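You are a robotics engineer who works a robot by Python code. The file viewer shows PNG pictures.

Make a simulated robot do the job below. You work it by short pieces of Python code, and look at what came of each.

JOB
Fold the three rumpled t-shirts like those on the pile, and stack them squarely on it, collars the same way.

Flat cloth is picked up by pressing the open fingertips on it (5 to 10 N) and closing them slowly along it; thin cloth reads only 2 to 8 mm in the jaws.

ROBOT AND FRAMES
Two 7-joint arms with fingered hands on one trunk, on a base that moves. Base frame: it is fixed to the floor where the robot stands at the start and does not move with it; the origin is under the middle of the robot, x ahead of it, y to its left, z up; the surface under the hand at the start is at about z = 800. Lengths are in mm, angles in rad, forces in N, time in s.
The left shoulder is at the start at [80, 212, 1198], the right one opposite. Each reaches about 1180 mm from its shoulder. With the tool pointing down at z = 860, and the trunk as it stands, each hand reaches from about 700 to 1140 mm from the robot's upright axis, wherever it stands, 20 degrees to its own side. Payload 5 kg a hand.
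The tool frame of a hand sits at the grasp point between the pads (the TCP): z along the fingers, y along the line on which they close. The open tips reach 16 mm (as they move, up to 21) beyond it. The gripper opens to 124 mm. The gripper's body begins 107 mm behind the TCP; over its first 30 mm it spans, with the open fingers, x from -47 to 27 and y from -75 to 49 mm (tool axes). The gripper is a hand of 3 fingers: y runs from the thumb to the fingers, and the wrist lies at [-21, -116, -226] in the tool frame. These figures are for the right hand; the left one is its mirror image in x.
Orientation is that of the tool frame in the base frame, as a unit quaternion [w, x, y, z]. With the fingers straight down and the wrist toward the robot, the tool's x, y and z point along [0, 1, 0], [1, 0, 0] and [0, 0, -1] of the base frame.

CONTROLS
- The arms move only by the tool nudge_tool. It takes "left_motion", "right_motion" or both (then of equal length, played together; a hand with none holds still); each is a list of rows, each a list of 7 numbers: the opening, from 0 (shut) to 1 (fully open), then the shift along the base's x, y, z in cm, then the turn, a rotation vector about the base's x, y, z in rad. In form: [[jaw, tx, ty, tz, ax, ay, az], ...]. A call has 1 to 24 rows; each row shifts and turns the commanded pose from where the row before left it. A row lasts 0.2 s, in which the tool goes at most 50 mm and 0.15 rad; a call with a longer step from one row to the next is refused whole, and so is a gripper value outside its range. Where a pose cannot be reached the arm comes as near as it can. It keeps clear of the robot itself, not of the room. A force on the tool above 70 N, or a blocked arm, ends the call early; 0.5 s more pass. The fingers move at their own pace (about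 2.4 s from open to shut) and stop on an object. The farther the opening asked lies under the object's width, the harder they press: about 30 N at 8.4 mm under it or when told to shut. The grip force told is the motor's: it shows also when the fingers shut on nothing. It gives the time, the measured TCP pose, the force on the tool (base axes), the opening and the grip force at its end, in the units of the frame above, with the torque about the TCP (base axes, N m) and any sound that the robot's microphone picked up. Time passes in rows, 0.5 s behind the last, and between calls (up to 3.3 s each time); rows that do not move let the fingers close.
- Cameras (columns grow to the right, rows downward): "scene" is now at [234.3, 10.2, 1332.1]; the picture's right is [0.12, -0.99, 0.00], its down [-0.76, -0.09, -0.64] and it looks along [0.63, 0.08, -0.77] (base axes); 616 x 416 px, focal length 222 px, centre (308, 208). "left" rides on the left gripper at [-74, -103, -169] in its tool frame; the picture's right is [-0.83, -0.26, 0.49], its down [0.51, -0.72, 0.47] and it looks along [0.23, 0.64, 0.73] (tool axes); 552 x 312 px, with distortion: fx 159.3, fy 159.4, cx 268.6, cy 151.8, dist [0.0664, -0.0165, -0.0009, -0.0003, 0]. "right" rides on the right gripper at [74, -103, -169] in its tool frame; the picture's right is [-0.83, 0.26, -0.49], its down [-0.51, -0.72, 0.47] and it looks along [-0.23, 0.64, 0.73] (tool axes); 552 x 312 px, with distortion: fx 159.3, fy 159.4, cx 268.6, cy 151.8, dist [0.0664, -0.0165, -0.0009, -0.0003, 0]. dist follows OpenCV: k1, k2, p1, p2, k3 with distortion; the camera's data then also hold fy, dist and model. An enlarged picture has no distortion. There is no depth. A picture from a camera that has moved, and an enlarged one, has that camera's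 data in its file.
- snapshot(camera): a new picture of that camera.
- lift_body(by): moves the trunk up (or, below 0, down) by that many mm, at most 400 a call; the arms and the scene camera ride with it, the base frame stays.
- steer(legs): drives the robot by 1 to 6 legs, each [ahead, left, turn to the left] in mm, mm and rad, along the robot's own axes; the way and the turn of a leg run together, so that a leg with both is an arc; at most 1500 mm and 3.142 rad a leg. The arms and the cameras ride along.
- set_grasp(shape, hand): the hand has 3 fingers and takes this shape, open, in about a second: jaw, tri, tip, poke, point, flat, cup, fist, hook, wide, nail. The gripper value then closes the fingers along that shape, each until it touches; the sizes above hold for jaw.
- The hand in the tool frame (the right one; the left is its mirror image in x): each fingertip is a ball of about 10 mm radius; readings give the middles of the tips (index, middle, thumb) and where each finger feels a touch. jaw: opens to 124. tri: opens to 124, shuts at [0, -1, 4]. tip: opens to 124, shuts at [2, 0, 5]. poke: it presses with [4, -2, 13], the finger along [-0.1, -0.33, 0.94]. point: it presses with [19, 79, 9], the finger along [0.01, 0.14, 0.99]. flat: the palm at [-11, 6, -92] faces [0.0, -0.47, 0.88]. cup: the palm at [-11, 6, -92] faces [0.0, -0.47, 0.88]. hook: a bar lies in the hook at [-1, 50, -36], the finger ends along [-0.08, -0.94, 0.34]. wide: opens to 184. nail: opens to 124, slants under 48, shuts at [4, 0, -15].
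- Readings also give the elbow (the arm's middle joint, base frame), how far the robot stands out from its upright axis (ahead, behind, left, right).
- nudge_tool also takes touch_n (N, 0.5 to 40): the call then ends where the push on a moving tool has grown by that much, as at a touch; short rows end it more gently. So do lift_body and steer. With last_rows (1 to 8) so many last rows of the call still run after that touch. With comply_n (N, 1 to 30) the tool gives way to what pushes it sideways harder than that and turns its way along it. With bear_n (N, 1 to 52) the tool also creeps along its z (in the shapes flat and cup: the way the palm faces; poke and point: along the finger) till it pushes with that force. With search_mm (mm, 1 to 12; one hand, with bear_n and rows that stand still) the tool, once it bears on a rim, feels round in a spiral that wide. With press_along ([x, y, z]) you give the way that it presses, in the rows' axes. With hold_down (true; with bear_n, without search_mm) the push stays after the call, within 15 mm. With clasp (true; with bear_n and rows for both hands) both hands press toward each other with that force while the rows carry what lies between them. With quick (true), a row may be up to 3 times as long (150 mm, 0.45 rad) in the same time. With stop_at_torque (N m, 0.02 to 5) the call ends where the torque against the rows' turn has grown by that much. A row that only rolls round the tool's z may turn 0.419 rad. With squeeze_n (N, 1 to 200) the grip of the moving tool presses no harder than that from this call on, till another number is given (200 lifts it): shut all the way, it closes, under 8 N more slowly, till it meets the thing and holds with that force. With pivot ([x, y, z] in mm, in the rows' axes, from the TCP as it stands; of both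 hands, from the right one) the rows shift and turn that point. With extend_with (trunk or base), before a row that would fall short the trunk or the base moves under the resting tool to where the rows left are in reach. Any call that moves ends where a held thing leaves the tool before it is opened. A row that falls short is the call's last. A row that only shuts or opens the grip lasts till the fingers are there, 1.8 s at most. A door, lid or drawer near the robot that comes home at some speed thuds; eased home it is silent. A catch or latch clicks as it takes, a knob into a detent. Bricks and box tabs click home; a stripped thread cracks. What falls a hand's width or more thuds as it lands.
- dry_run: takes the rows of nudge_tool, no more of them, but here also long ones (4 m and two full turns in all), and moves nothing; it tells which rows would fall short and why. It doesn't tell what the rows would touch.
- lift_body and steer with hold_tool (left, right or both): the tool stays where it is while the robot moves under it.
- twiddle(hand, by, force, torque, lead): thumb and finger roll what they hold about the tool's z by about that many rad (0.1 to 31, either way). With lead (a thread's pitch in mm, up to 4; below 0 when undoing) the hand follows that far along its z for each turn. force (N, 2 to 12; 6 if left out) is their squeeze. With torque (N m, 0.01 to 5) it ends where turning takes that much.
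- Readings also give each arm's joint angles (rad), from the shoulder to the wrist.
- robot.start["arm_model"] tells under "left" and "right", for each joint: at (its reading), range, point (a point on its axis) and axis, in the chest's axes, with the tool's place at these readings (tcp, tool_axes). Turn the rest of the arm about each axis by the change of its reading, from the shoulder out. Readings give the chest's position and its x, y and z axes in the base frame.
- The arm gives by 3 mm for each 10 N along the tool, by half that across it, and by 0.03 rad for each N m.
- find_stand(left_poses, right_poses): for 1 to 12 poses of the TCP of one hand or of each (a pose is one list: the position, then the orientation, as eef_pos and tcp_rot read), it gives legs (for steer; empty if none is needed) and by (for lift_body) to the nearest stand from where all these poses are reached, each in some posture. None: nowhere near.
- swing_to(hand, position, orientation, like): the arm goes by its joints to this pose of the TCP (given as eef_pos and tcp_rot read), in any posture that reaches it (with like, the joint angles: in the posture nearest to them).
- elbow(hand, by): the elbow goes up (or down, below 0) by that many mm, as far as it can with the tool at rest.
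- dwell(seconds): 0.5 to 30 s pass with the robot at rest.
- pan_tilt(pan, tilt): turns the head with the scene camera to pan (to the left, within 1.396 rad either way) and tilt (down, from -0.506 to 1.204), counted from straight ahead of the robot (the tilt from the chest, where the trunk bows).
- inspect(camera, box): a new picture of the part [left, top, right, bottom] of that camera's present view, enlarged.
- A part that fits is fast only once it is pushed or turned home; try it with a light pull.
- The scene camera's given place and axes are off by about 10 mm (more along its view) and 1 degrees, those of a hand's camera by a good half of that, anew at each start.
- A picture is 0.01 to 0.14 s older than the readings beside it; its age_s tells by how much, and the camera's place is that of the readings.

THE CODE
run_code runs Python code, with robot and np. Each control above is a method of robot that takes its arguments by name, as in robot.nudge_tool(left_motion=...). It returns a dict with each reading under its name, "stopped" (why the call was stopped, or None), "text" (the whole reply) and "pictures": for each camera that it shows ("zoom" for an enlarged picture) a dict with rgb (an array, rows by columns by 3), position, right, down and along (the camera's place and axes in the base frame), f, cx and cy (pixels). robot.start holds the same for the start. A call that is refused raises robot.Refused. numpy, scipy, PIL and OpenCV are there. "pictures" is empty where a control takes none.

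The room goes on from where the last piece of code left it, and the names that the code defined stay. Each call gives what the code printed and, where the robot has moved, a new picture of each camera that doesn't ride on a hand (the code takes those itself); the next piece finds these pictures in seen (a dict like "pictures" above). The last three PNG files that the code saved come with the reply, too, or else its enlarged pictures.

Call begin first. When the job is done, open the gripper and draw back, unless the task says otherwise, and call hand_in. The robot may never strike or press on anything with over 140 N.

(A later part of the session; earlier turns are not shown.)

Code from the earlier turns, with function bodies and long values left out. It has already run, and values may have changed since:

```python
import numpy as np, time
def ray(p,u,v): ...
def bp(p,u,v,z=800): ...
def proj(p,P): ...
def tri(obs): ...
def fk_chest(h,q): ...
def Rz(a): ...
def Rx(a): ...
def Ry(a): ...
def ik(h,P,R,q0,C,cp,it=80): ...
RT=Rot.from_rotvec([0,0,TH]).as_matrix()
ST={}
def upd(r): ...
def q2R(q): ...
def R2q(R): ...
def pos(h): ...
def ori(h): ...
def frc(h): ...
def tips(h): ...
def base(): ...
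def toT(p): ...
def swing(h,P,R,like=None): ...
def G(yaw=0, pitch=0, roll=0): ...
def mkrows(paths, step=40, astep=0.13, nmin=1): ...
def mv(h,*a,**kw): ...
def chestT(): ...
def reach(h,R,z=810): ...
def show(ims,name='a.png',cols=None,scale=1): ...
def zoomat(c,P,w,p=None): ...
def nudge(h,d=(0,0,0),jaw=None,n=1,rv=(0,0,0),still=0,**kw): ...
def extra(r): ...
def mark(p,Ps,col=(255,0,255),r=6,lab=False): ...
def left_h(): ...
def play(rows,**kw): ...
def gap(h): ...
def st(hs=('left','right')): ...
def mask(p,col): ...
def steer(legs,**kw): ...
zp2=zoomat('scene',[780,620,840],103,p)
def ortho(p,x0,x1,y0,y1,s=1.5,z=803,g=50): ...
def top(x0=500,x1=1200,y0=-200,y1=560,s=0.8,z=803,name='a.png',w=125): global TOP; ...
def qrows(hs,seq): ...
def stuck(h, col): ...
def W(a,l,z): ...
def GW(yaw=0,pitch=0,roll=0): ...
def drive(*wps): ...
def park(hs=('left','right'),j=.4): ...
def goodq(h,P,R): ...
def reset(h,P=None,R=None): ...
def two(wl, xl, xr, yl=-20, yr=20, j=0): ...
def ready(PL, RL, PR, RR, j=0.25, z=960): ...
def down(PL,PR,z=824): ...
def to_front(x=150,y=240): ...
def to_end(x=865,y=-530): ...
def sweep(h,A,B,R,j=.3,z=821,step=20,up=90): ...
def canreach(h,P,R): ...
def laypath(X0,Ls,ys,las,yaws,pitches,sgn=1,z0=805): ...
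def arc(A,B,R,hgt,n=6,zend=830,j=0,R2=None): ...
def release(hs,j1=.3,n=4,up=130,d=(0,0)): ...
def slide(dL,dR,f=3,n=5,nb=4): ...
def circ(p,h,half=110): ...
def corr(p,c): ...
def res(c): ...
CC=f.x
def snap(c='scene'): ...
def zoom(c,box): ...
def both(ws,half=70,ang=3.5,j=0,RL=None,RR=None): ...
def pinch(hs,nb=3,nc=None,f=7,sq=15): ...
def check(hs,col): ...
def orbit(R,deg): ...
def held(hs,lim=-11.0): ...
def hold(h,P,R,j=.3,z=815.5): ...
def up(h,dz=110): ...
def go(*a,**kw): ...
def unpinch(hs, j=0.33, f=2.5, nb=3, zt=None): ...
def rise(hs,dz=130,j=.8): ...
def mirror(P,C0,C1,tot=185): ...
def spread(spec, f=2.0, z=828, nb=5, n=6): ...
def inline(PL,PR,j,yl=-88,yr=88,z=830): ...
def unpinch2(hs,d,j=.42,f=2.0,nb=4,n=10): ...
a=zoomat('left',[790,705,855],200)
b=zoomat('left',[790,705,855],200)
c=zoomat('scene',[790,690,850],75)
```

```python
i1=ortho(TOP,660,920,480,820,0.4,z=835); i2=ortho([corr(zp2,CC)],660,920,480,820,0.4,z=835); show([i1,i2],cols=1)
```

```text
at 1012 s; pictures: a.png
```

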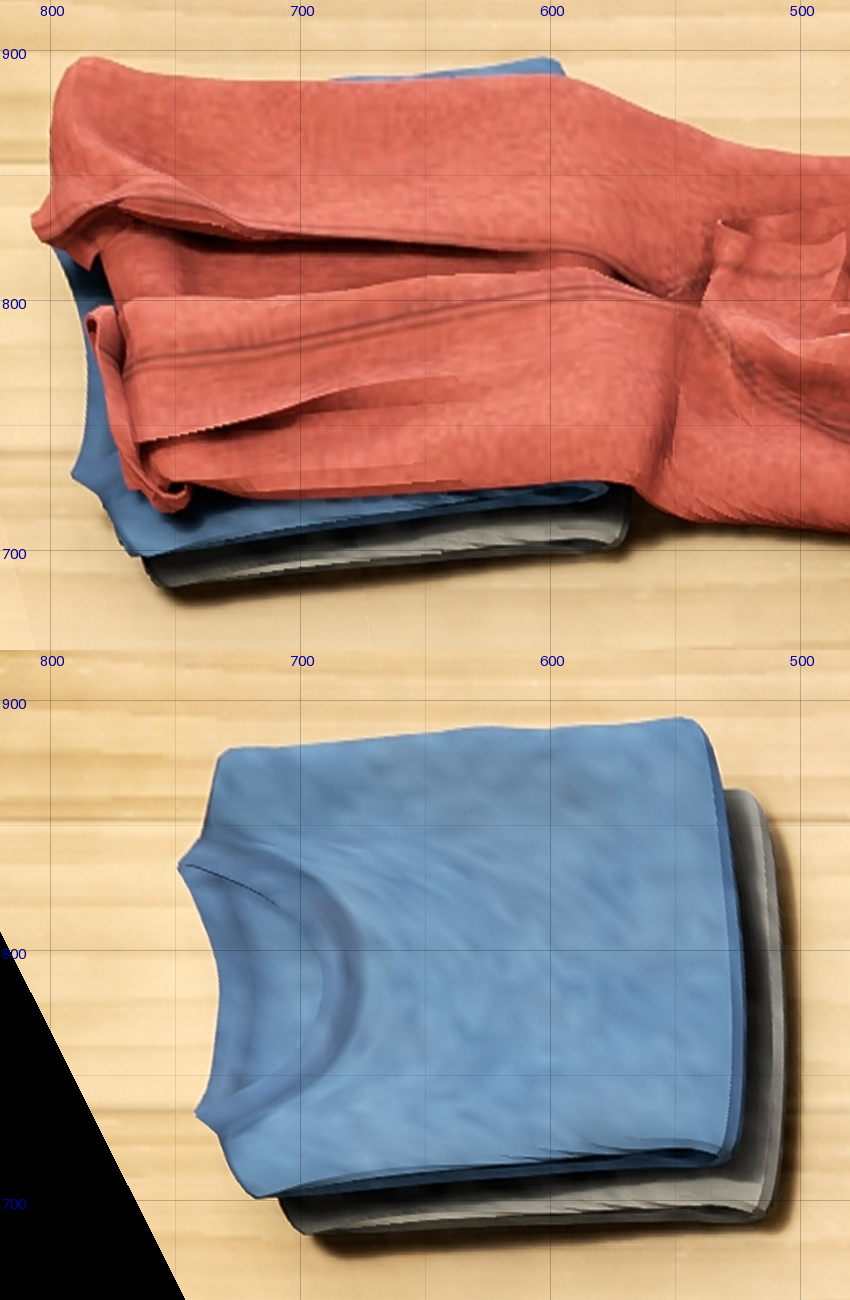

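```python
go(L=(W(600,380,1100),GW(-40),.3),R=(W(600,-380,1100),GW(40),.3),step=48)
drive((190,570,0))
top(680,920,330,620,0.35,z=808)
```

```text
[3 rows, sim 1.2, wall 3, left 10.22 h]
   [steer sim 1.5 wall 3] [188.8 570.1  -0.5]
top: X=920-0.35*row, Y=620-0.35*col
at 1015 s; pictures: scene, a.png
```

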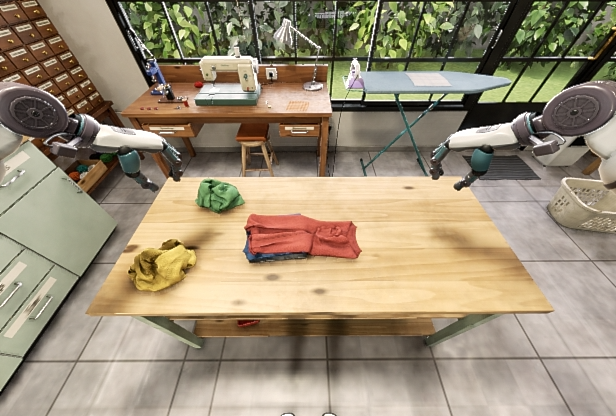

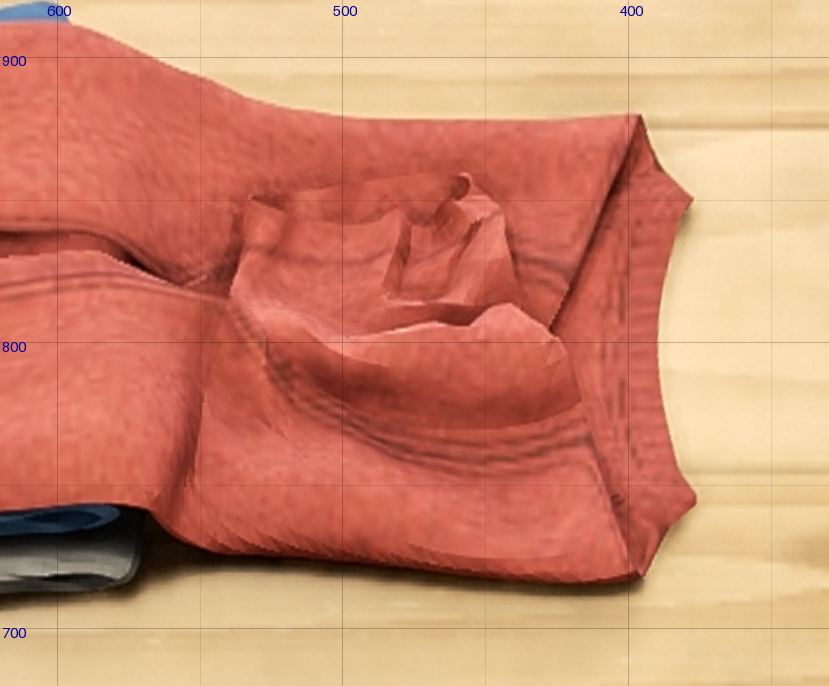

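```python
spread({'right':(797,470,6,.48,.7,2)},f=1.5,z=832)
go(R=([760,350,1050],G(40),.28),step=48)
inline((853,399),(742,398),.28,yl=-88,yr=88,z=826)
pinch(['left','right'],nb=3,f=8,sq=12)
go(**both([(798,405,850),(799,415,880)],half=56,ang=0.5),step=30); st()
p=snap(); q=zoomat('scene',[800,450,850],150,p); show([q,zoomat('left',[800,440,860],280),zoomat('right',[800,420,860],300)],cols=2)
```

```text
[10 rows, sim 3.2, wall 5, left 10.21 h]
   [2 rows, sim 0.8, wall 9, left 10.21 h]
   [12 rows, sim 4.0, wall 81, left 10.19 h]
R [798.3 470.8 823.2] yaw 6 z [-0.0, 0.0, -1.0] F [-0.1 -0.9  1. ] w 88.1 gap 87.7 g 0.1 elbz 1024.5 q [0.7, 0.6, -0.9, 1.9, 0.3, -1.3, 0.9]
   [3 rows, sim 1.1, wall 12, left 10.19 h]
   [5 rows, sim 1.5, wall 3, left 10.18 h]
   [10 rows, sim 3.2, wall 4, left 10.18 h]
   [1 rows, sim 1.3, wall 2, left 10.18 h]
   [5 rows, sim 2.1, wall 3, left 10.18 h]
   [2 rows, sim 1.0, wall 7, left 10.18 h]
   [13 rows, sim 3.5, wall 60, left 10.16 h]
L [852.8 397.6 818.9] yaw -88 z [0.0, 0.0, -1.0] F [-0.9  1.3  9.1] w 0.2 gap -3.8 g 12.1 elbz 1060.8 q [1.0, 0.2, -1.1, 1.3, 1.2, -1.1, -0.7]
R [743.3 399.6 818.5] yaw 88 z [-0.0, -0.0, -1.0] F [0.1 0.9 7.1] w 0.0 gap -13.3 g 12.0 elbz 1083.2 q [0.7, 0.8, -0.9, 1.7, 1.5, -1.1, -1.0]
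   [4 rows, sim 2.1, wall 34, left 10.15 h]
L [855.5 414.4 875.5] yaw -88 z [0.0, -0.0, -1.0] F [-1.1  0.5 -0.1] w 0.2 gap -9.7 g 11.5 elbz 1079.4 q [1.1, 0.3, -1.1, 1.4, 1.3, -1.2, -0.7]
R [744.4 413.4 877.4] yaw 88 z [-0.0, -0.0, -1.0] F [-0.3 -0.2  0.4] w 0.0 gap -9.0 g 12.0 elbz 1099.6 q [0.8, 0.8, -0.9, 1.8, 1.5, -1.2, -0.9]
at 1039 s; pictures: scene, a.png
```

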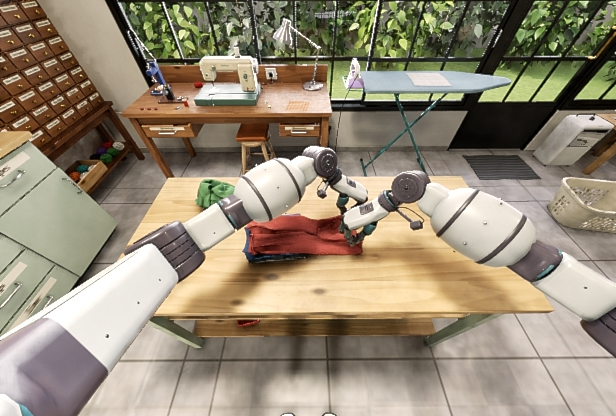

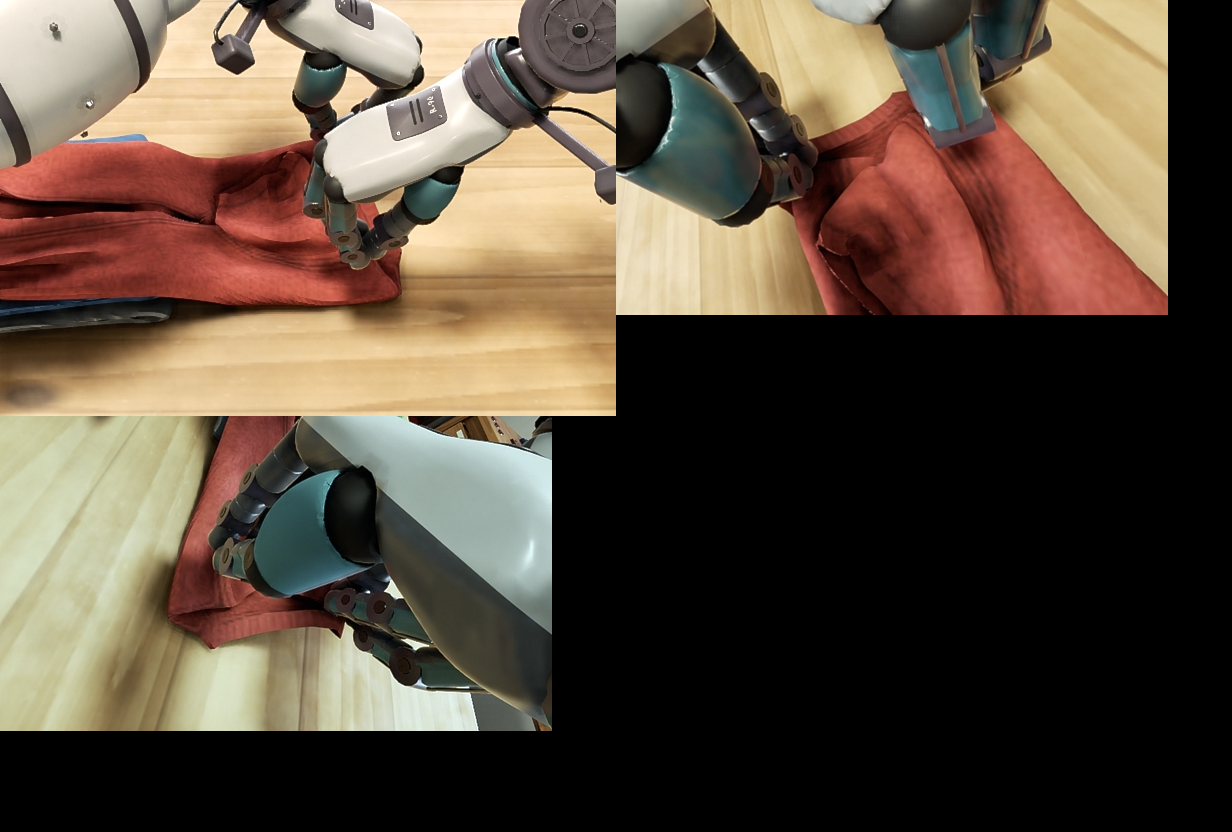

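```python
go(L=([853,398,824],None,0),R=([742,400,875],None,.3),step=28)
go(L=[(None,None,.3)]*5+[([853,402,875],None,.3)],R=[(None,None,.3)]*6,step=28)
a=zoomat('right',[790,400,810],260); b=zoomat('left',[800,400,810],240)
go(L=([870,560,1050],G(-70),.3),R=([742,260,1050],G(70),.3),step=48)
top(680,920,330,620,0.35,z=808)
```

```text
[2 rows, sim 3.6, wall 56, left 10.13 h]
   [7 rows, sim 2.8, wall 36, left 10.12 h]
   [5 rows, sim 2.1, wall 3, left 10.12 h]
top: X=920-0.35*row, Y=620-0.35*col
at 1047 s; pictures: scene, a.png
```

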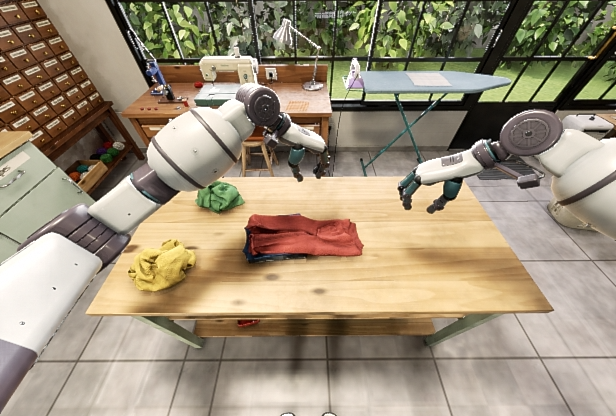

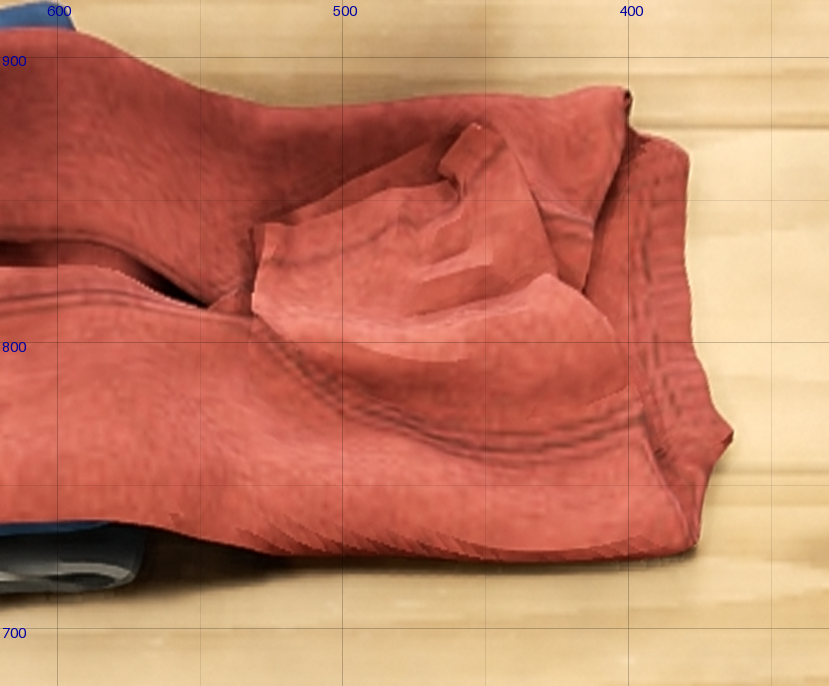

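```python
j=.33
go(L=([858,416,885],G(-88,-2),j),R=([748,406,885],G(88,4),j),step=45)
go(L=([858,416,828],None,j),R=([748,406,828],None,j),step=28)
pinch(['left','right'],nb=4,f=9,sq=14)
go(L=[([858,420,850],None,0),([858,430,880],None,0)],R=[([748,412,850],None,0),([747,425,880],None,0)],step=30); st()
p=snap(); q=zoomat('scene',[800,450,850],150,p); show([q,zoomat('left',[800,440,860],280),zoomat('right',[800,420,860],300)],cols=2)
```

```text
[5 rows, sim 2.1, wall 3, left 10.11 h]
   [3 rows, sim 1.8, wall 13, left 10.11 h]
   [15 rows, sim 3.5, wall 70, left 10.09 h]
L [855.4 418.2 819. ] yaw -88 z [-0.0, 0.04, -1.0] F [-0.1 -0.3  8.9] w 0.7 gap -0.7 g 14.3 elbz 1065.1 q [1.0, 0.2, -1.1, 1.3, 1.2, -1.1, -0.7]
R [746.1 407.1 819.3] yaw 88 z [0.01, 0.07, -1.0] F [1.8 1.4 9.9] w 0.4 gap 1.2 g 13.8 elbz 1075.2 q [0.7, 0.8, -0.8, 1.7, 1.5, -1.1, -1.0]
   [4 rows, sim 2.0, wall 73, left 10.07 h]
!! off left [ 0.8 -1.1 -6.4]
L [858.8 428.9 873.6] yaw -88 z [-0.0, 0.04, -1.0] F [-1.  -1.  -0.1] w 0.3 gap -0.7 g 13.9 elbz 1079.6 q [1.1, 0.3, -1.1, 1.4, 1.2, -1.2, -0.7]
R [746.  424.1 874.9] yaw 88 z [0.01, 0.07, -1.0] F [ 0.8 -0.7 -0.3] w 0.3 gap -0.4 g 13.5 elbz 1091.9 q [0.8, 0.8, -0.8, 1.8, 1.5, -1.1, -0.9]
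at 1057 s; pictures: scene, a.png
```

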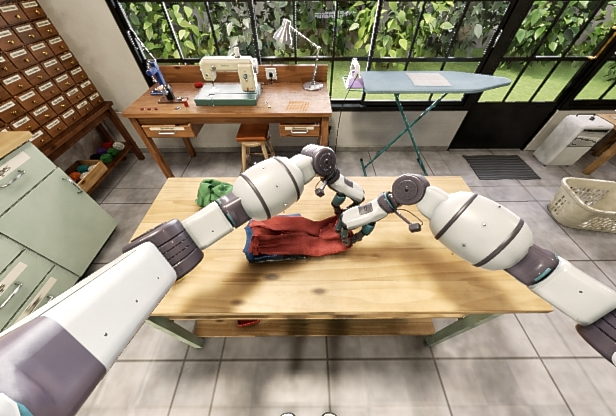

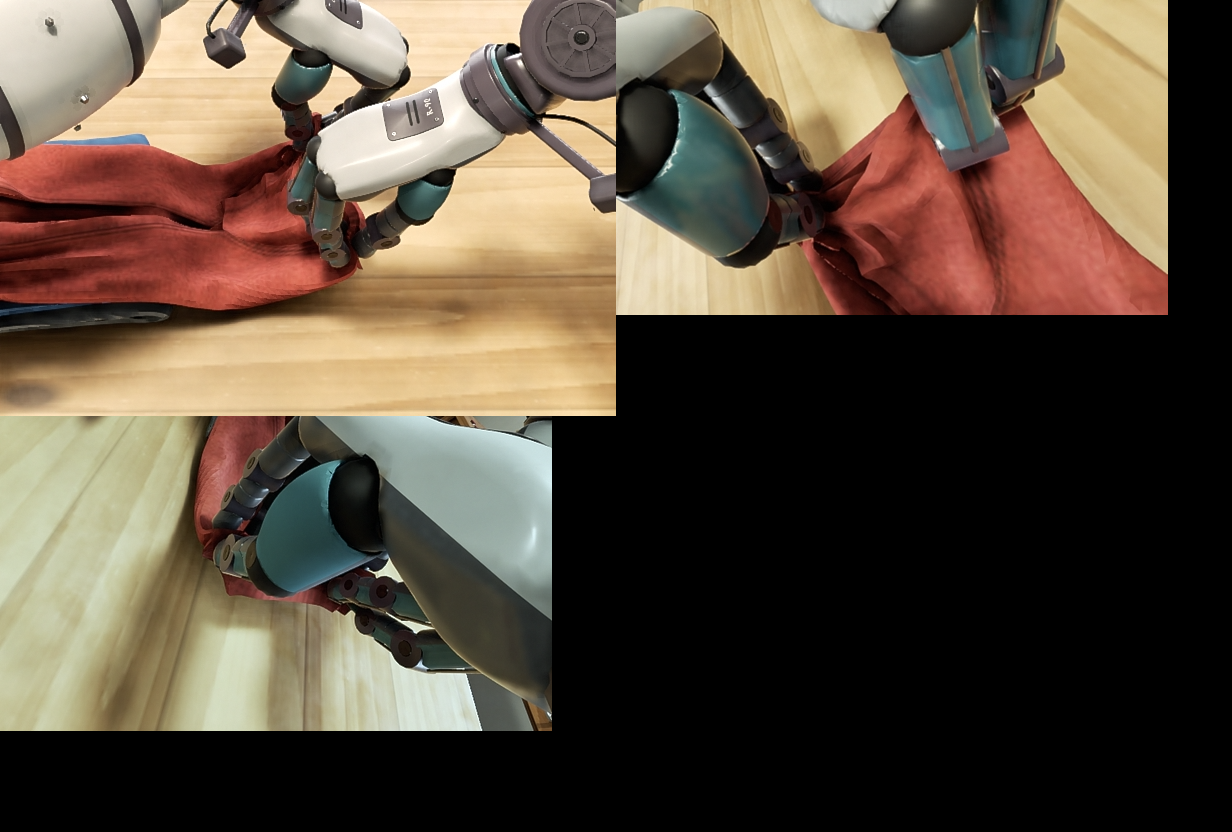

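```python
ws=[((803,455,925),2),((805,520,975),2.5),((804,600,992),3),((798,680,970),4),((792,735,925),5),((789,756,892),5.7)]
L=[];R=[]
for w,an in ws:
    b=both([w],half=56,ang=an,RL=G(-88+an,0),RR=G(88+an*.5,0)); L+=b['L']; R+=b['R']
go(L=L,R=R,step=48); st()
p=snap(); q=zoomat('scene',[800,660,860],150,p); show([q,zoomat('left',[800,720,860],300),zoomat('right',[800,660,860],330)],cols=2)
```

```text
[11 rows, sim 3.4, wall 109, left 10.03 h]
L [845.2 761.1 895. ] yaw -82 z [-0.0, 0.0, -1.0] F [ 0.1 -0.8  0.8] w 0.3 gap -0.7 g 13.8 elbz 1114.2 q [0.9, 0.8, -0.8, 1.6, 1.5, -1.2, -0.9]
R [733.5 752.1 891.8] yaw 91 z [-0.0, 0.0, -1.0] F [0.3 0.4 0. ] w 0.3 gap -0.4 g 14.4 elbz 1044.5 q [1.0, 0.3, -1.1, 1.7, 1.1, -1.2, -0.5]
at 1060 s; pictures: scene, a.png
```

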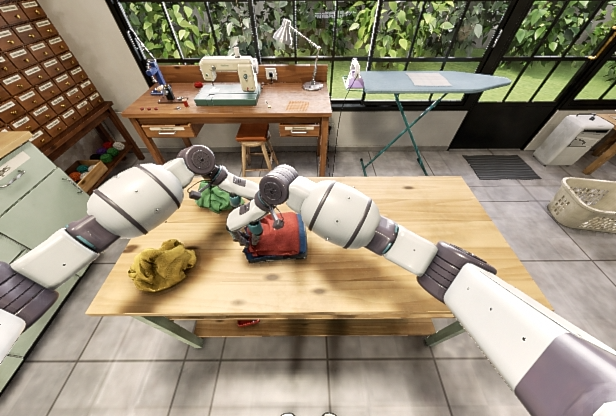

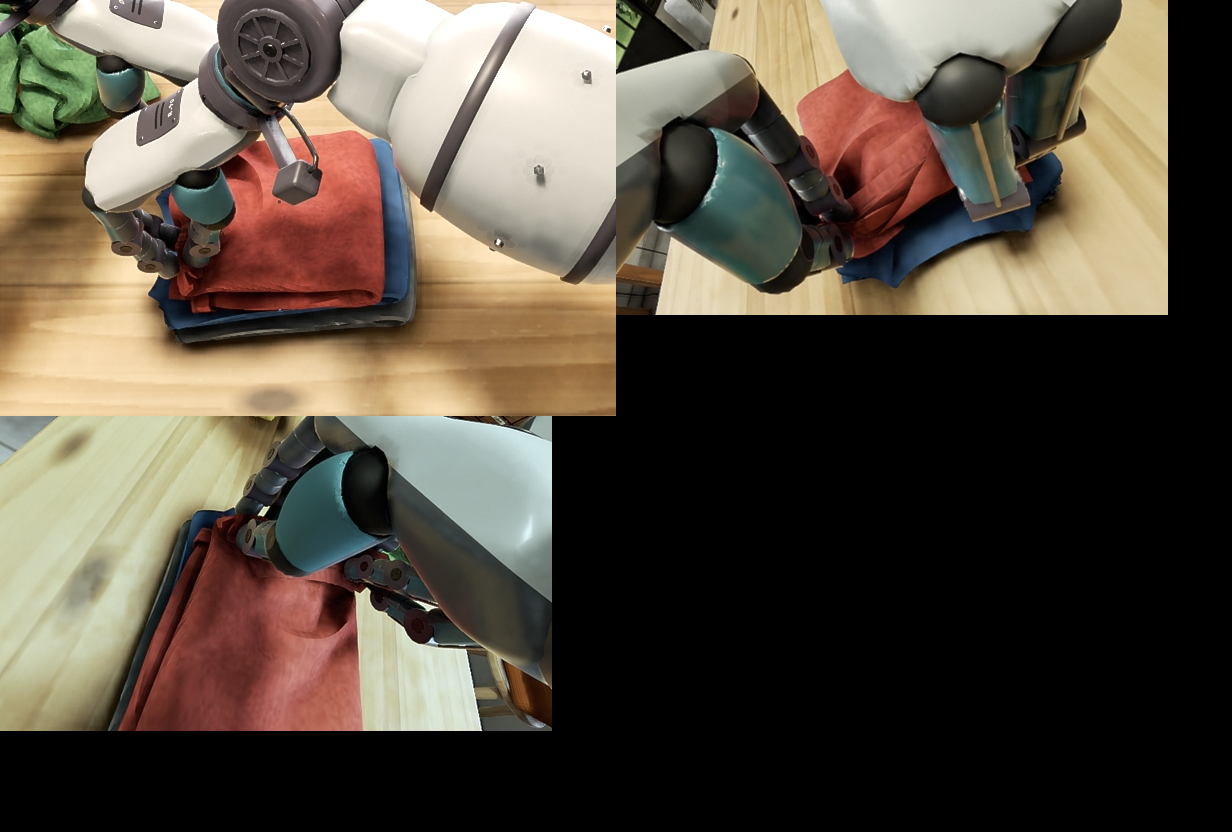

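```python
go(**both([(789,752,886)],half=56,ang=5.7),step=10); st()
release(['left','right'],j1=.28,n=5)
go(L=([860,980,1100],G(-50),.6),R=([730,330,1100],G(50),.6),step=48)
if check(['left','right'],'red'): 
    i1=top(660,930,540,840,0.4,z=858); show([i1,zoomat('scene',[795,690,850],85)])
```

```text
[1 rows, sim 1.5, wall 40, left 10.01 h]
L [844.9 757.4 883.6] yaw -82 z [-0.0, 0.0, -1.0] F [-0.8 -0.1  0.2] w 0.3 gap -0.7 g 14.1 elbz 1106.4 q [0.9, 0.8, -0.8, 1.6, 1.5, -1.2, -0.9]
R [732.9 745.8 887.7] yaw 91 z [-0.0, 0.0, -1.0] F [0.5 0.9 0.4] w 0.3 gap -0.4 g 14.1 elbz 1042.5 q [1.0, 0.3, -1.1, 1.7, 1.1, -1.2, -0.5]
   [11 rows, sim 4.9, wall 70, left 9.99 h]
   [9 rows, sim 3.0, wall 4, left 9.99 h]
top: X=930-0.40*row, Y=840-0.40*col
at 1069 s; pictures: scene, a.png
```

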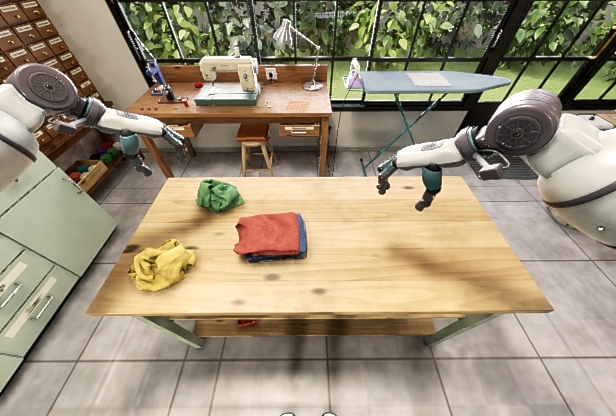

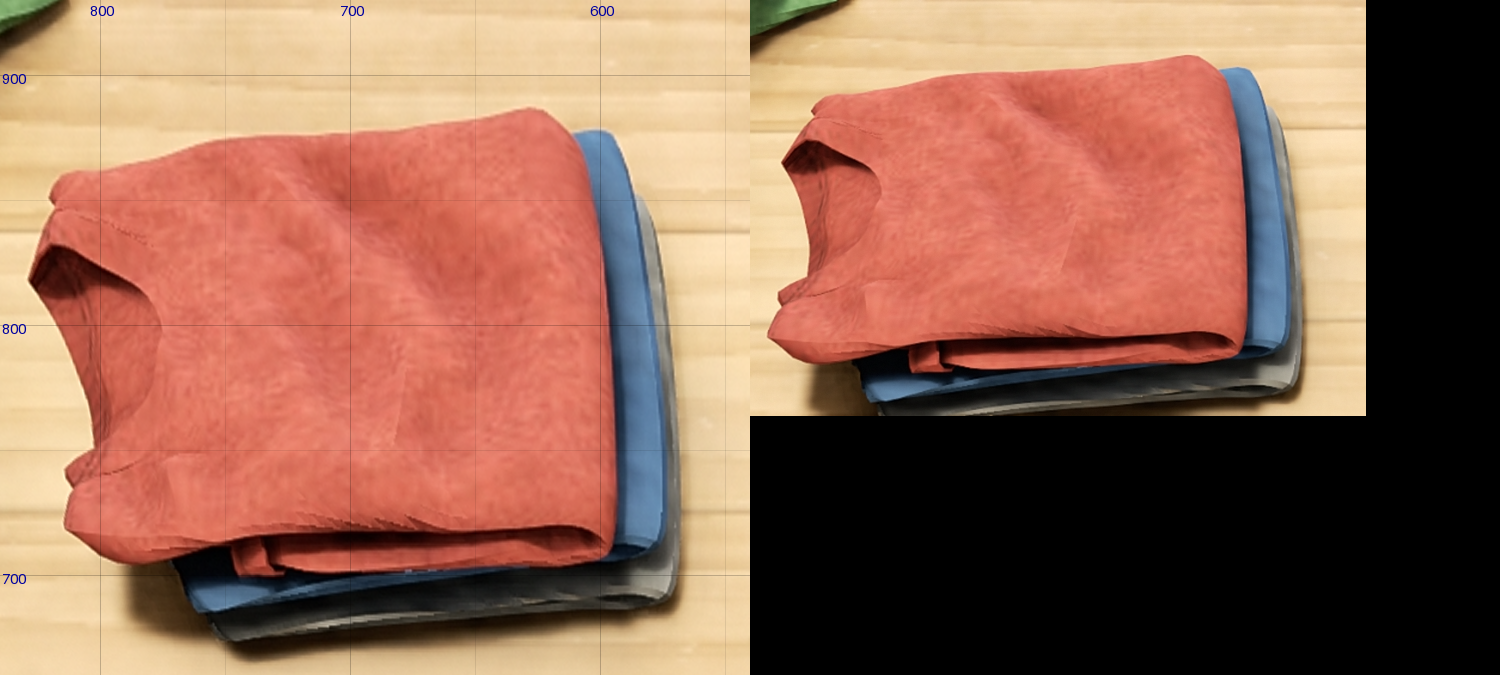

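```python
ready((800,700),G(-8),(808,480),G(2,0,35),j=.6)
go(R=[([808,520,900],G(2,0,35),.8),([808,535,831],G(2,0,35),.8)],step=40)
go(R=([808,580,831],None,.8),step=3,touch_n=1.0) if False else None
go(R=([808,558,831],None,.8),step=12); st(['right']); print(tips('right'))
q0=zoomat('scene',[795,640,850],100)
go(L=[([798,645,950],G(-5),.6),([798,645,884],G(-5),.6)],step=35); st()
q1=zoomat('scene',[795,640,850],120); show([q0,q1])
```

```text
[8 rows, sim 2.9, wall 4, left 9.97 h]
   [6 rows, sim 2.2, wall 3, left 9.97 h]
   [2 rows, sim 1.2, wall 1, left 9.97 h]
R [808.  558.2 830.6] yaw 2 z [-0.02, 0.57, -0.82] F [0.2 0.5 0.2] w 100.0 gap 99.6 g 0.1 elbz 973.8 q [0.5, 0.6, -0.7, 1.9, 0.6, -0.8, 0.9]
[[867.  570.9 832.3]
 [867.5 551.5 817.8]
 [747.6 558.  826.8]]
   [6 rows, sim 2.3, wall 13, left 9.96 h]
L [798.7 647.2 885.7] yaw -5 z [0.0, -0.0, -1.0] F [-0.5 -0.1  0.4] w 74.3 gap 74.8 g 0.1 elbz 1056.6 q [0.8, 0.7, -1.0, 2.0, 0.3, -1.4, 1.0]
R [807.9 557.8 830.1] yaw 2 z [-0.02, 0.57, -0.82] F [-0.2  0.1 -0.7] w 100.0 gap 99.6 g 0.1 elbz 972.6 q [0.5, 0.6, -0.7, 1.9, 0.6, -0.8, 0.9]
at 1078 s; pictures: scene, a.png
```

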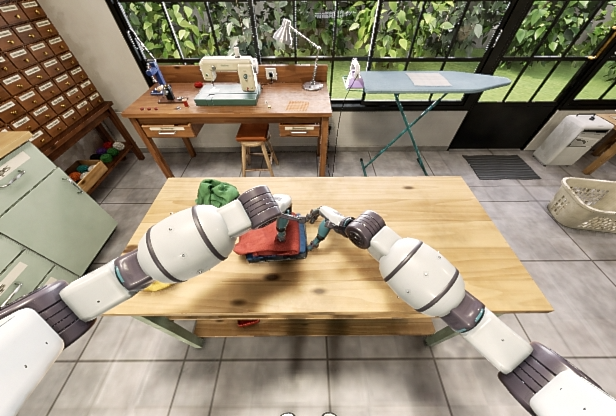

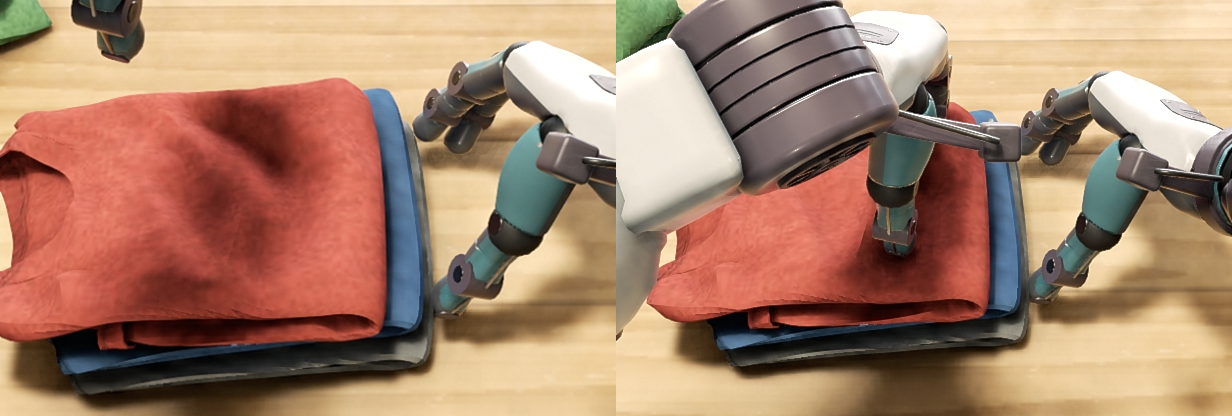

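```python
go(L=([798,647,874],None,.6),step=12)
slide((2,-28),None,f=2,n=7,nb=5); st()
go(L=[(pos('left')+[0,0,40],None,None)],step=25)
go(L=[([830,850,1100],G(-30),.6)],R=[([808,500,880],None,.8)],step=48)
go(R=([730,330,1100],G(40),.6),step=48)
i1=top(660,930,540,840,0.4,z=858); show([i1,zoomat('scene',[795,690,850],85)])
```

```text
[1 rows, sim 0.7, wall 12, left 9.96 h]
   [12 rows, sim 2.8, wall 48, left 9.94 h]
L [800.3 618.  868. ] yaw -5 z [0.0, -0.0, -1.0] F [0.6 0.9 0.5] w 74.6 gap 74.8 g 0.1 elbz 1043.5 q [0.8, 0.6, -1.0, 2.0, 0.3, -1.4, 1.0]
R [807.9 557.8 830.1] yaw 2 z [-0.02, 0.57, -0.82] F [-0.3 -0.1  0.1] w 100.0 gap 99.6 g 0.0 elbz 972.6 q [0.5, 0.6, -0.7, 1.9, 0.6, -0.8, 0.9]
   [2 rows, sim 0.8, wall 13, left 9.94 h]
   [7 rows, sim 1.9, wall 6, left 9.94 h]
   [7 rows, sim 1.9, wall 3, left 9.94 h]
top: X=930-0.40*row, Y=840-0.40*col
at 1086 s; pictures: scene, a.png
```

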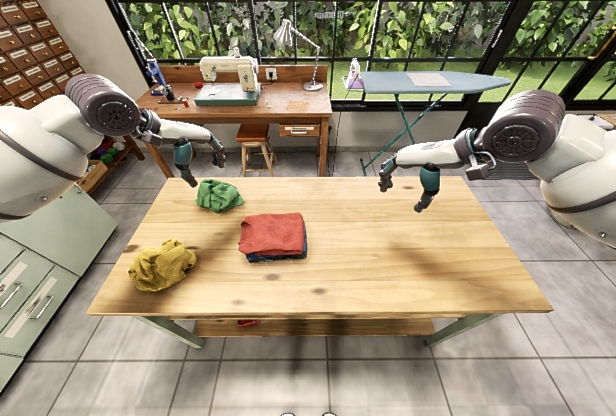

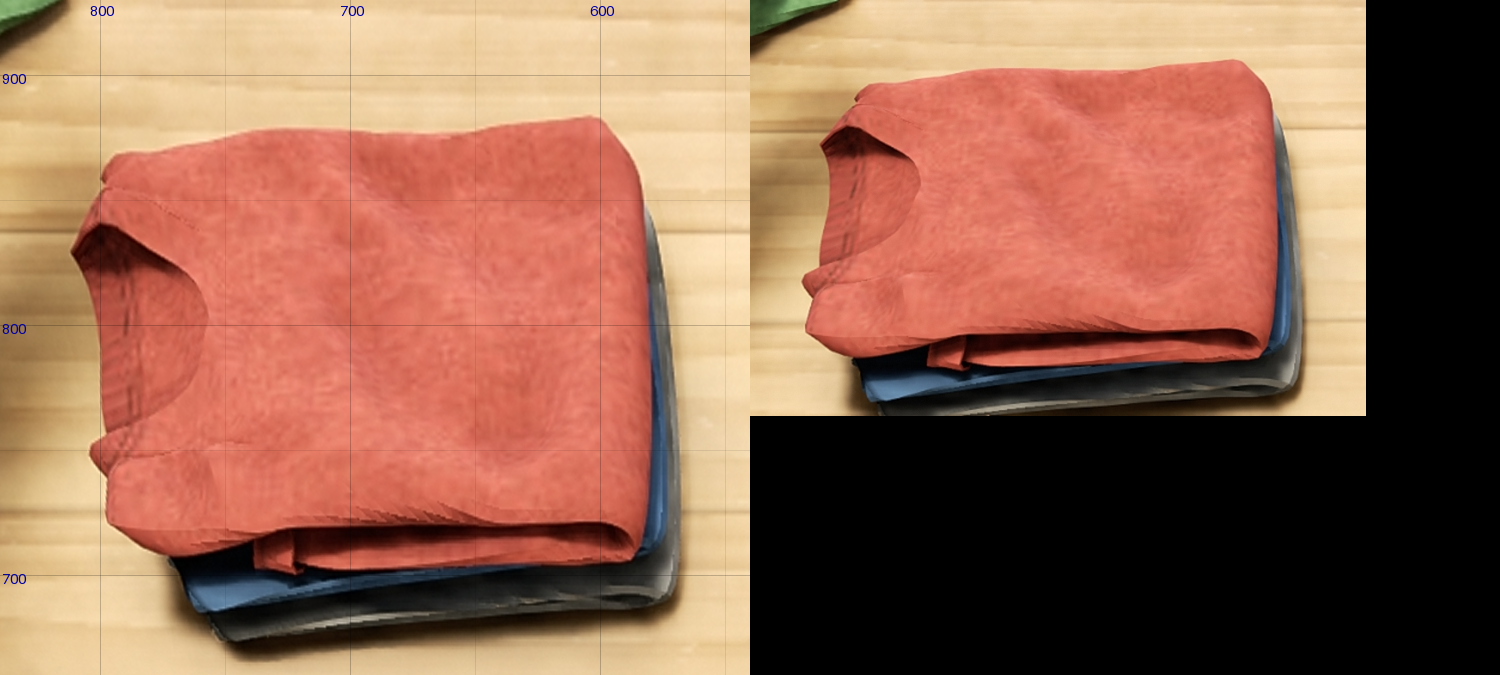

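```python
Rp=G(6,0,-35)
ready((783,870),Rp,None,None,j=1.0)
go(L=[([781,850,900],Rp,1.0),([782,838,828],Rp,1.0)],step=35); st(['left']); print(tips('left'))
go(L=[([789,768,827.5],Rp,1.0)],step=8); st(['left'])
i1=top(660,930,480,840,0.4,z=835); show([i1,zoomat('scene',[795,720,850],100)])
```

```text
[7 rows, sim 1.9, wall 2, left 9.93 h]
   [8 rows, sim 2.1, wall 3, left 9.93 h]
L [779.8 837.8 826.9] yaw 6 z [0.06, -0.57, -0.82] F [ 0.2 -0.4  0.8] w 122.5 gap 124.1 g 0.1 elbz 1136.0 q [0.4, 1.1, -0.8, 1.9, 0.8, -0.4, 1.0]
[[852.  836.3 828.6]
 [851.  855.2 813.3]
 [707.9 829.2 825. ]]
   [9 rows, sim 2.3, wall 20, left 9.92 h]
   > left_touch: [-, -, [1.3, -70.3, 10.0]]
L [789.4 767.8 828.9] yaw 6 z [0.06, -0.57, -0.82] F [-1.2  0.7  1.2] w 120.0 gap 123.1 g 0.0 elbz 1085.2 q [0.4, 1.0, -0.7, 1.9, 0.7, -0.6, 1.1]
top: X=930-0.40*row, Y=840-0.40*col
at 1092 s; pictures: scene, a.png
```

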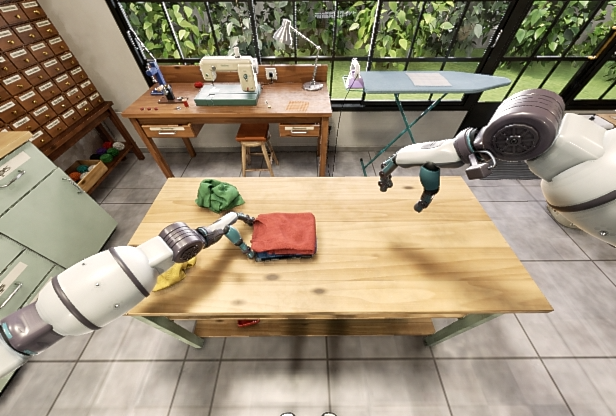

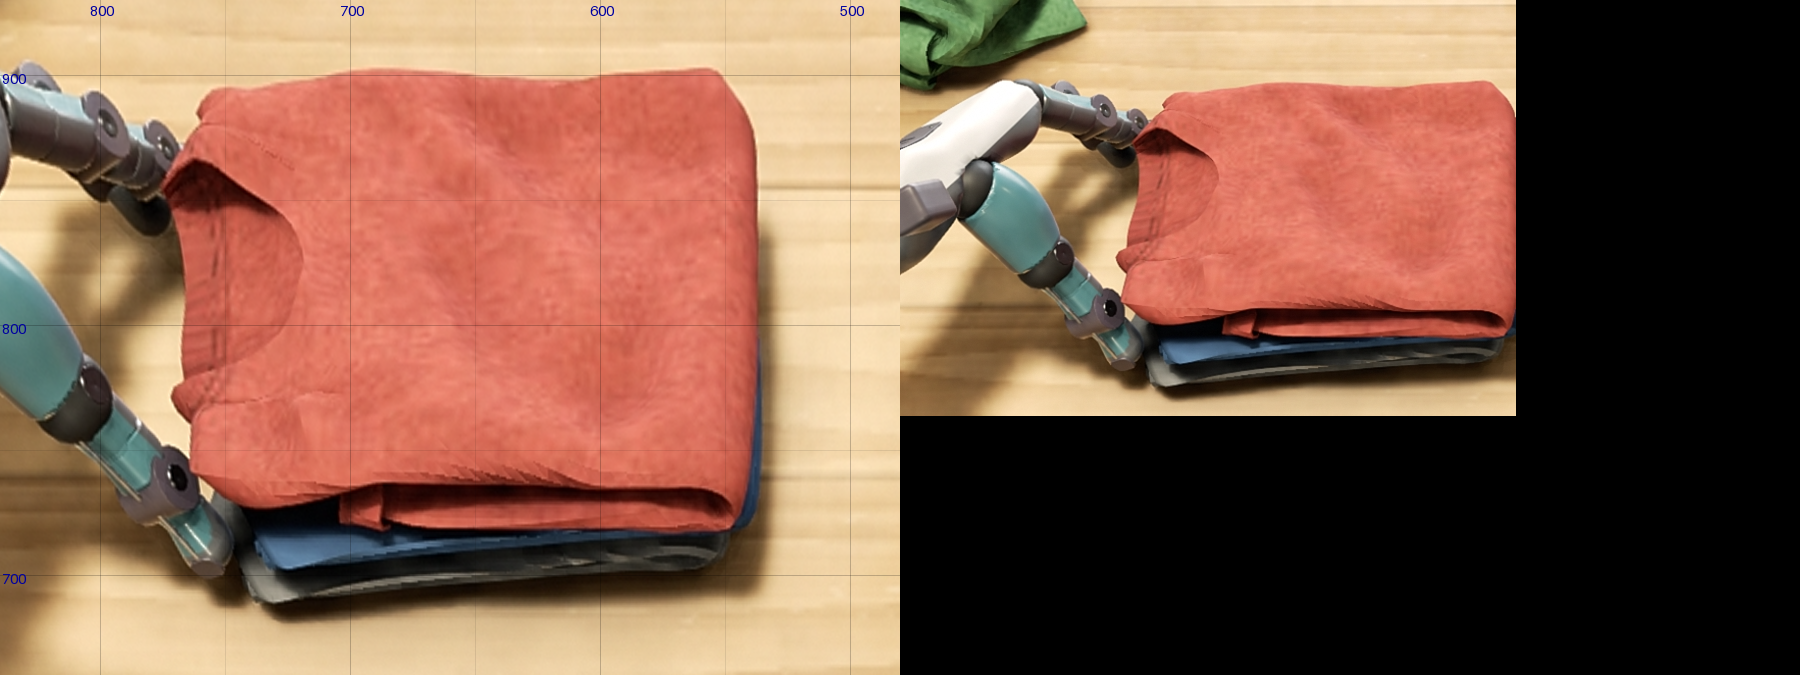

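```python
go(L=[([785,830,850],Rp,1.0),([785,850,930],Rp,1.0)],step=30)
Rq=Rx(-40)@G(25,25); T=(Rq@np.array(ST['left_fingertips']).T).T; print(T)
P0=np.array([787,800,813.5])-T[2]; P1=np.array([789,738,813.5])-T[2]
print(P0,canreach('left',P0,Rq),canreach('left',P1,Rq))
```

```text
[6 rows, sim 1.7, wall 6, left 9.91 h]
[[ 63.2  32.1   7.4]
 [ 54.7  49.8  -8. ]
 [-58.6 -42.   -7.6]]
[845.6 842.  821.1] (np.True_, [0.2, 0.8, -0.4, 1.9, 0.1, -0.8, 1.6], 1008) (np.True_, [0.3, 0.7, -0.5, 1.9, 0.0, -0.9, 1.6], 984)
at 1094 s; pictures: scene
```

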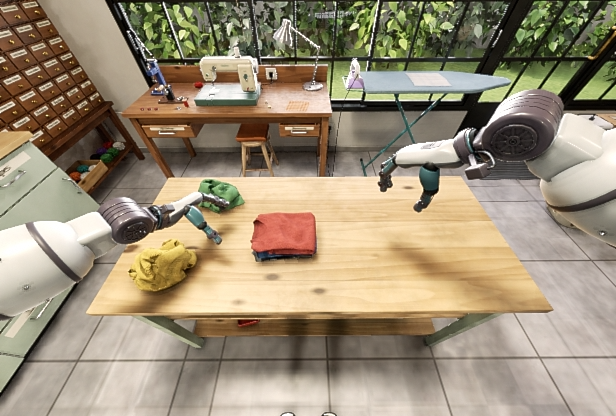

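```python
Rq=Rx(-40)@G(25,32); T=(Rq@np.array(ST['left_fingertips']).T).T
th=lambda x,y,z=813.5: np.array([x,y,z])-T[2]
go(L=[(th(787,800,900),Rq,1.0),(th(787,792,830),Rq,1.0)],step=40)
go(L=[(th(787,790,814),Rq,1.0)],step=8); print(tips('left'),frc('left'))
go(L=[(th(789,752,814),Rq,1.0)],step=6); print(tips('left'),frc('left'))
i1=top(660,930,480,840,0.4,z=835); show([i1,zoomat('scene',[795,680,850],110)])
```

```text
[7 rows, sim 4.4, wall 5, left 9.90 h]
   [2 rows, sim 1.6, wall 2, left 9.90 h]
[[898.8 871.6 844.4]
 [890.5 889.5 829.2]
 [784.5 790.1 815.2]] [-0.2 -0.9  0.3]
   [7 rows, sim 1.9, wall 24, left 9.89 h]
   > left_touch: [-, -, [-4.7, -84.6, 10.1]]
[[903.8 833.6 842.5]
 [895.4 851.5 827.3]
 [790.  752.4 813. ]] [0.1 0.3 0.1]
top: X=930-0.40*row, Y=840-0.40*col
at 1102 s; pictures: scene, a.png
```

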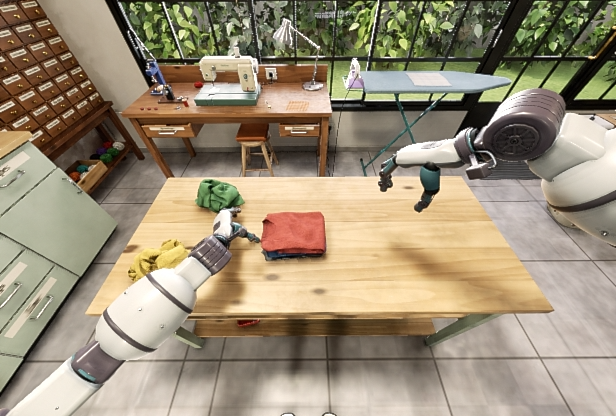

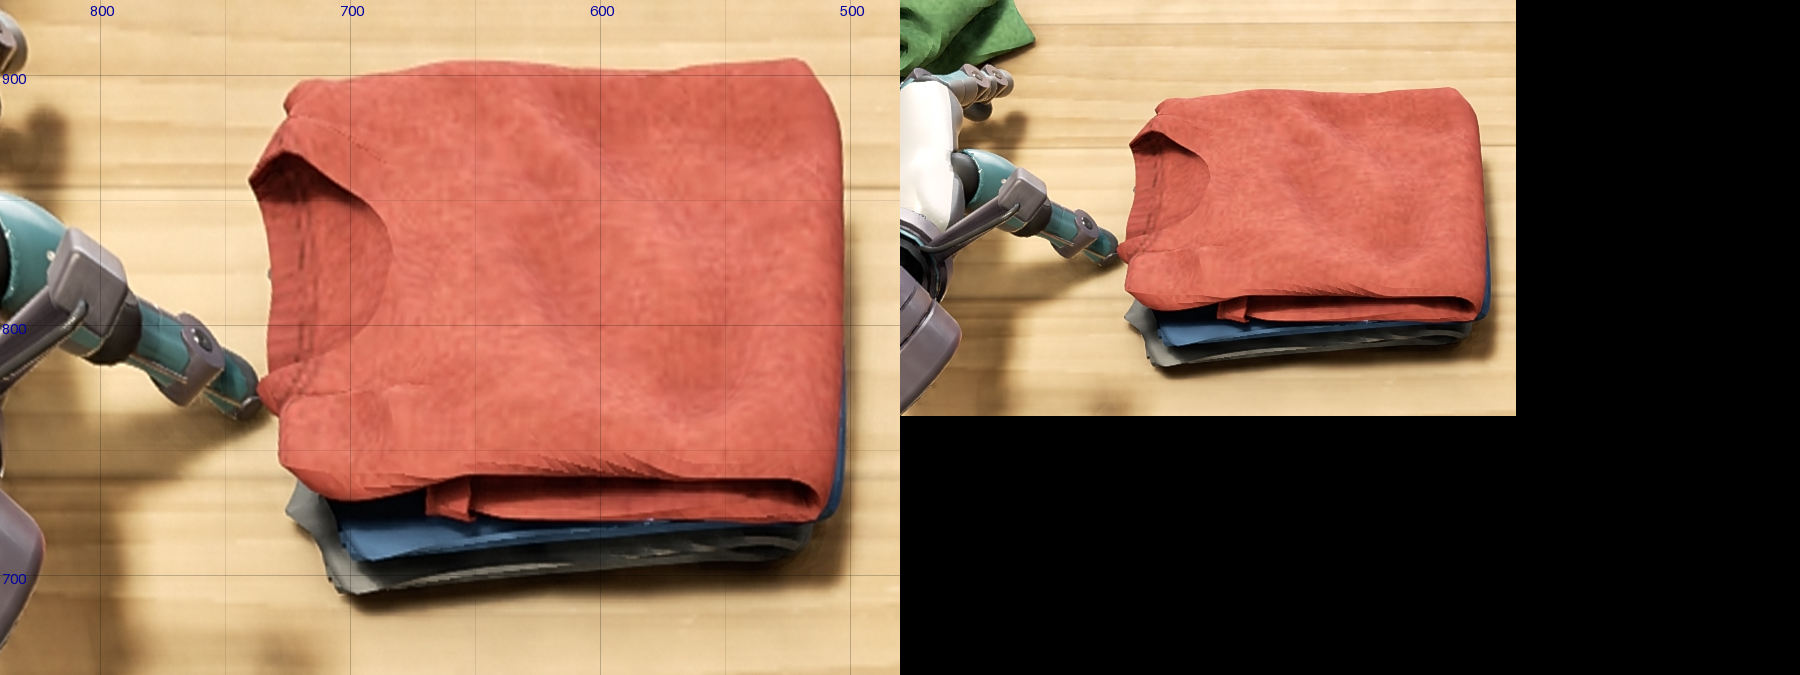

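```python
go(L=[(th(785,800,825),Rq,1.0),(th(785,810,930),Rq,1.0)],step=35)
go(L=([800,900,1100],G(-30),.6),step=48)
Rs=G(0,0,35)
ready(None,None,(808,420),Rs,j=.8)
go(R=[([808,460,900],Rs,.8),([808,478,831],Rs,.8)],step=40)
go(R=([808,507,831],None,.8),step=5); print(tips('right'),frc('right'))
go(R=[([808,470,850],None,.8),([808,450,930],None,.8)],step=40)
go(R=([730,280,1100],G(40),.6),step=48)
i1=top(660,930,480,840,0.4,z=835); show([i1,zoomat('scene',[795,630,850],90)])
```

```text
[6 rows, sim 1.7, wall 5, left 9.88 h]
   [10 rows, sim 2.5, wall 3, left 9.88 h]
   [8 rows, sim 2.1, wall 2, left 9.88 h]
   [6 rows, sim 1.6, wall 2, left 9.88 h]
   [6 rows, sim 1.4, wall 11, left 9.88 h]
   > right_touch: [-, -, [9.9, -60.4, 8.9]]
[[867.  518.9 831. ]
 [867.5 499.5 816.2]
 [748.8 511.  826. ]] [ 0.  -1.3 -0.1]
   [5 rows, sim 1.5, wall 5, left 9.88 h]
   [8 rows, sim 2.1, wall 2, left 9.88 h]
top: X=930-0.40*row, Y=840-0.40*col
at 1115 s; pictures: scene, a.png
```

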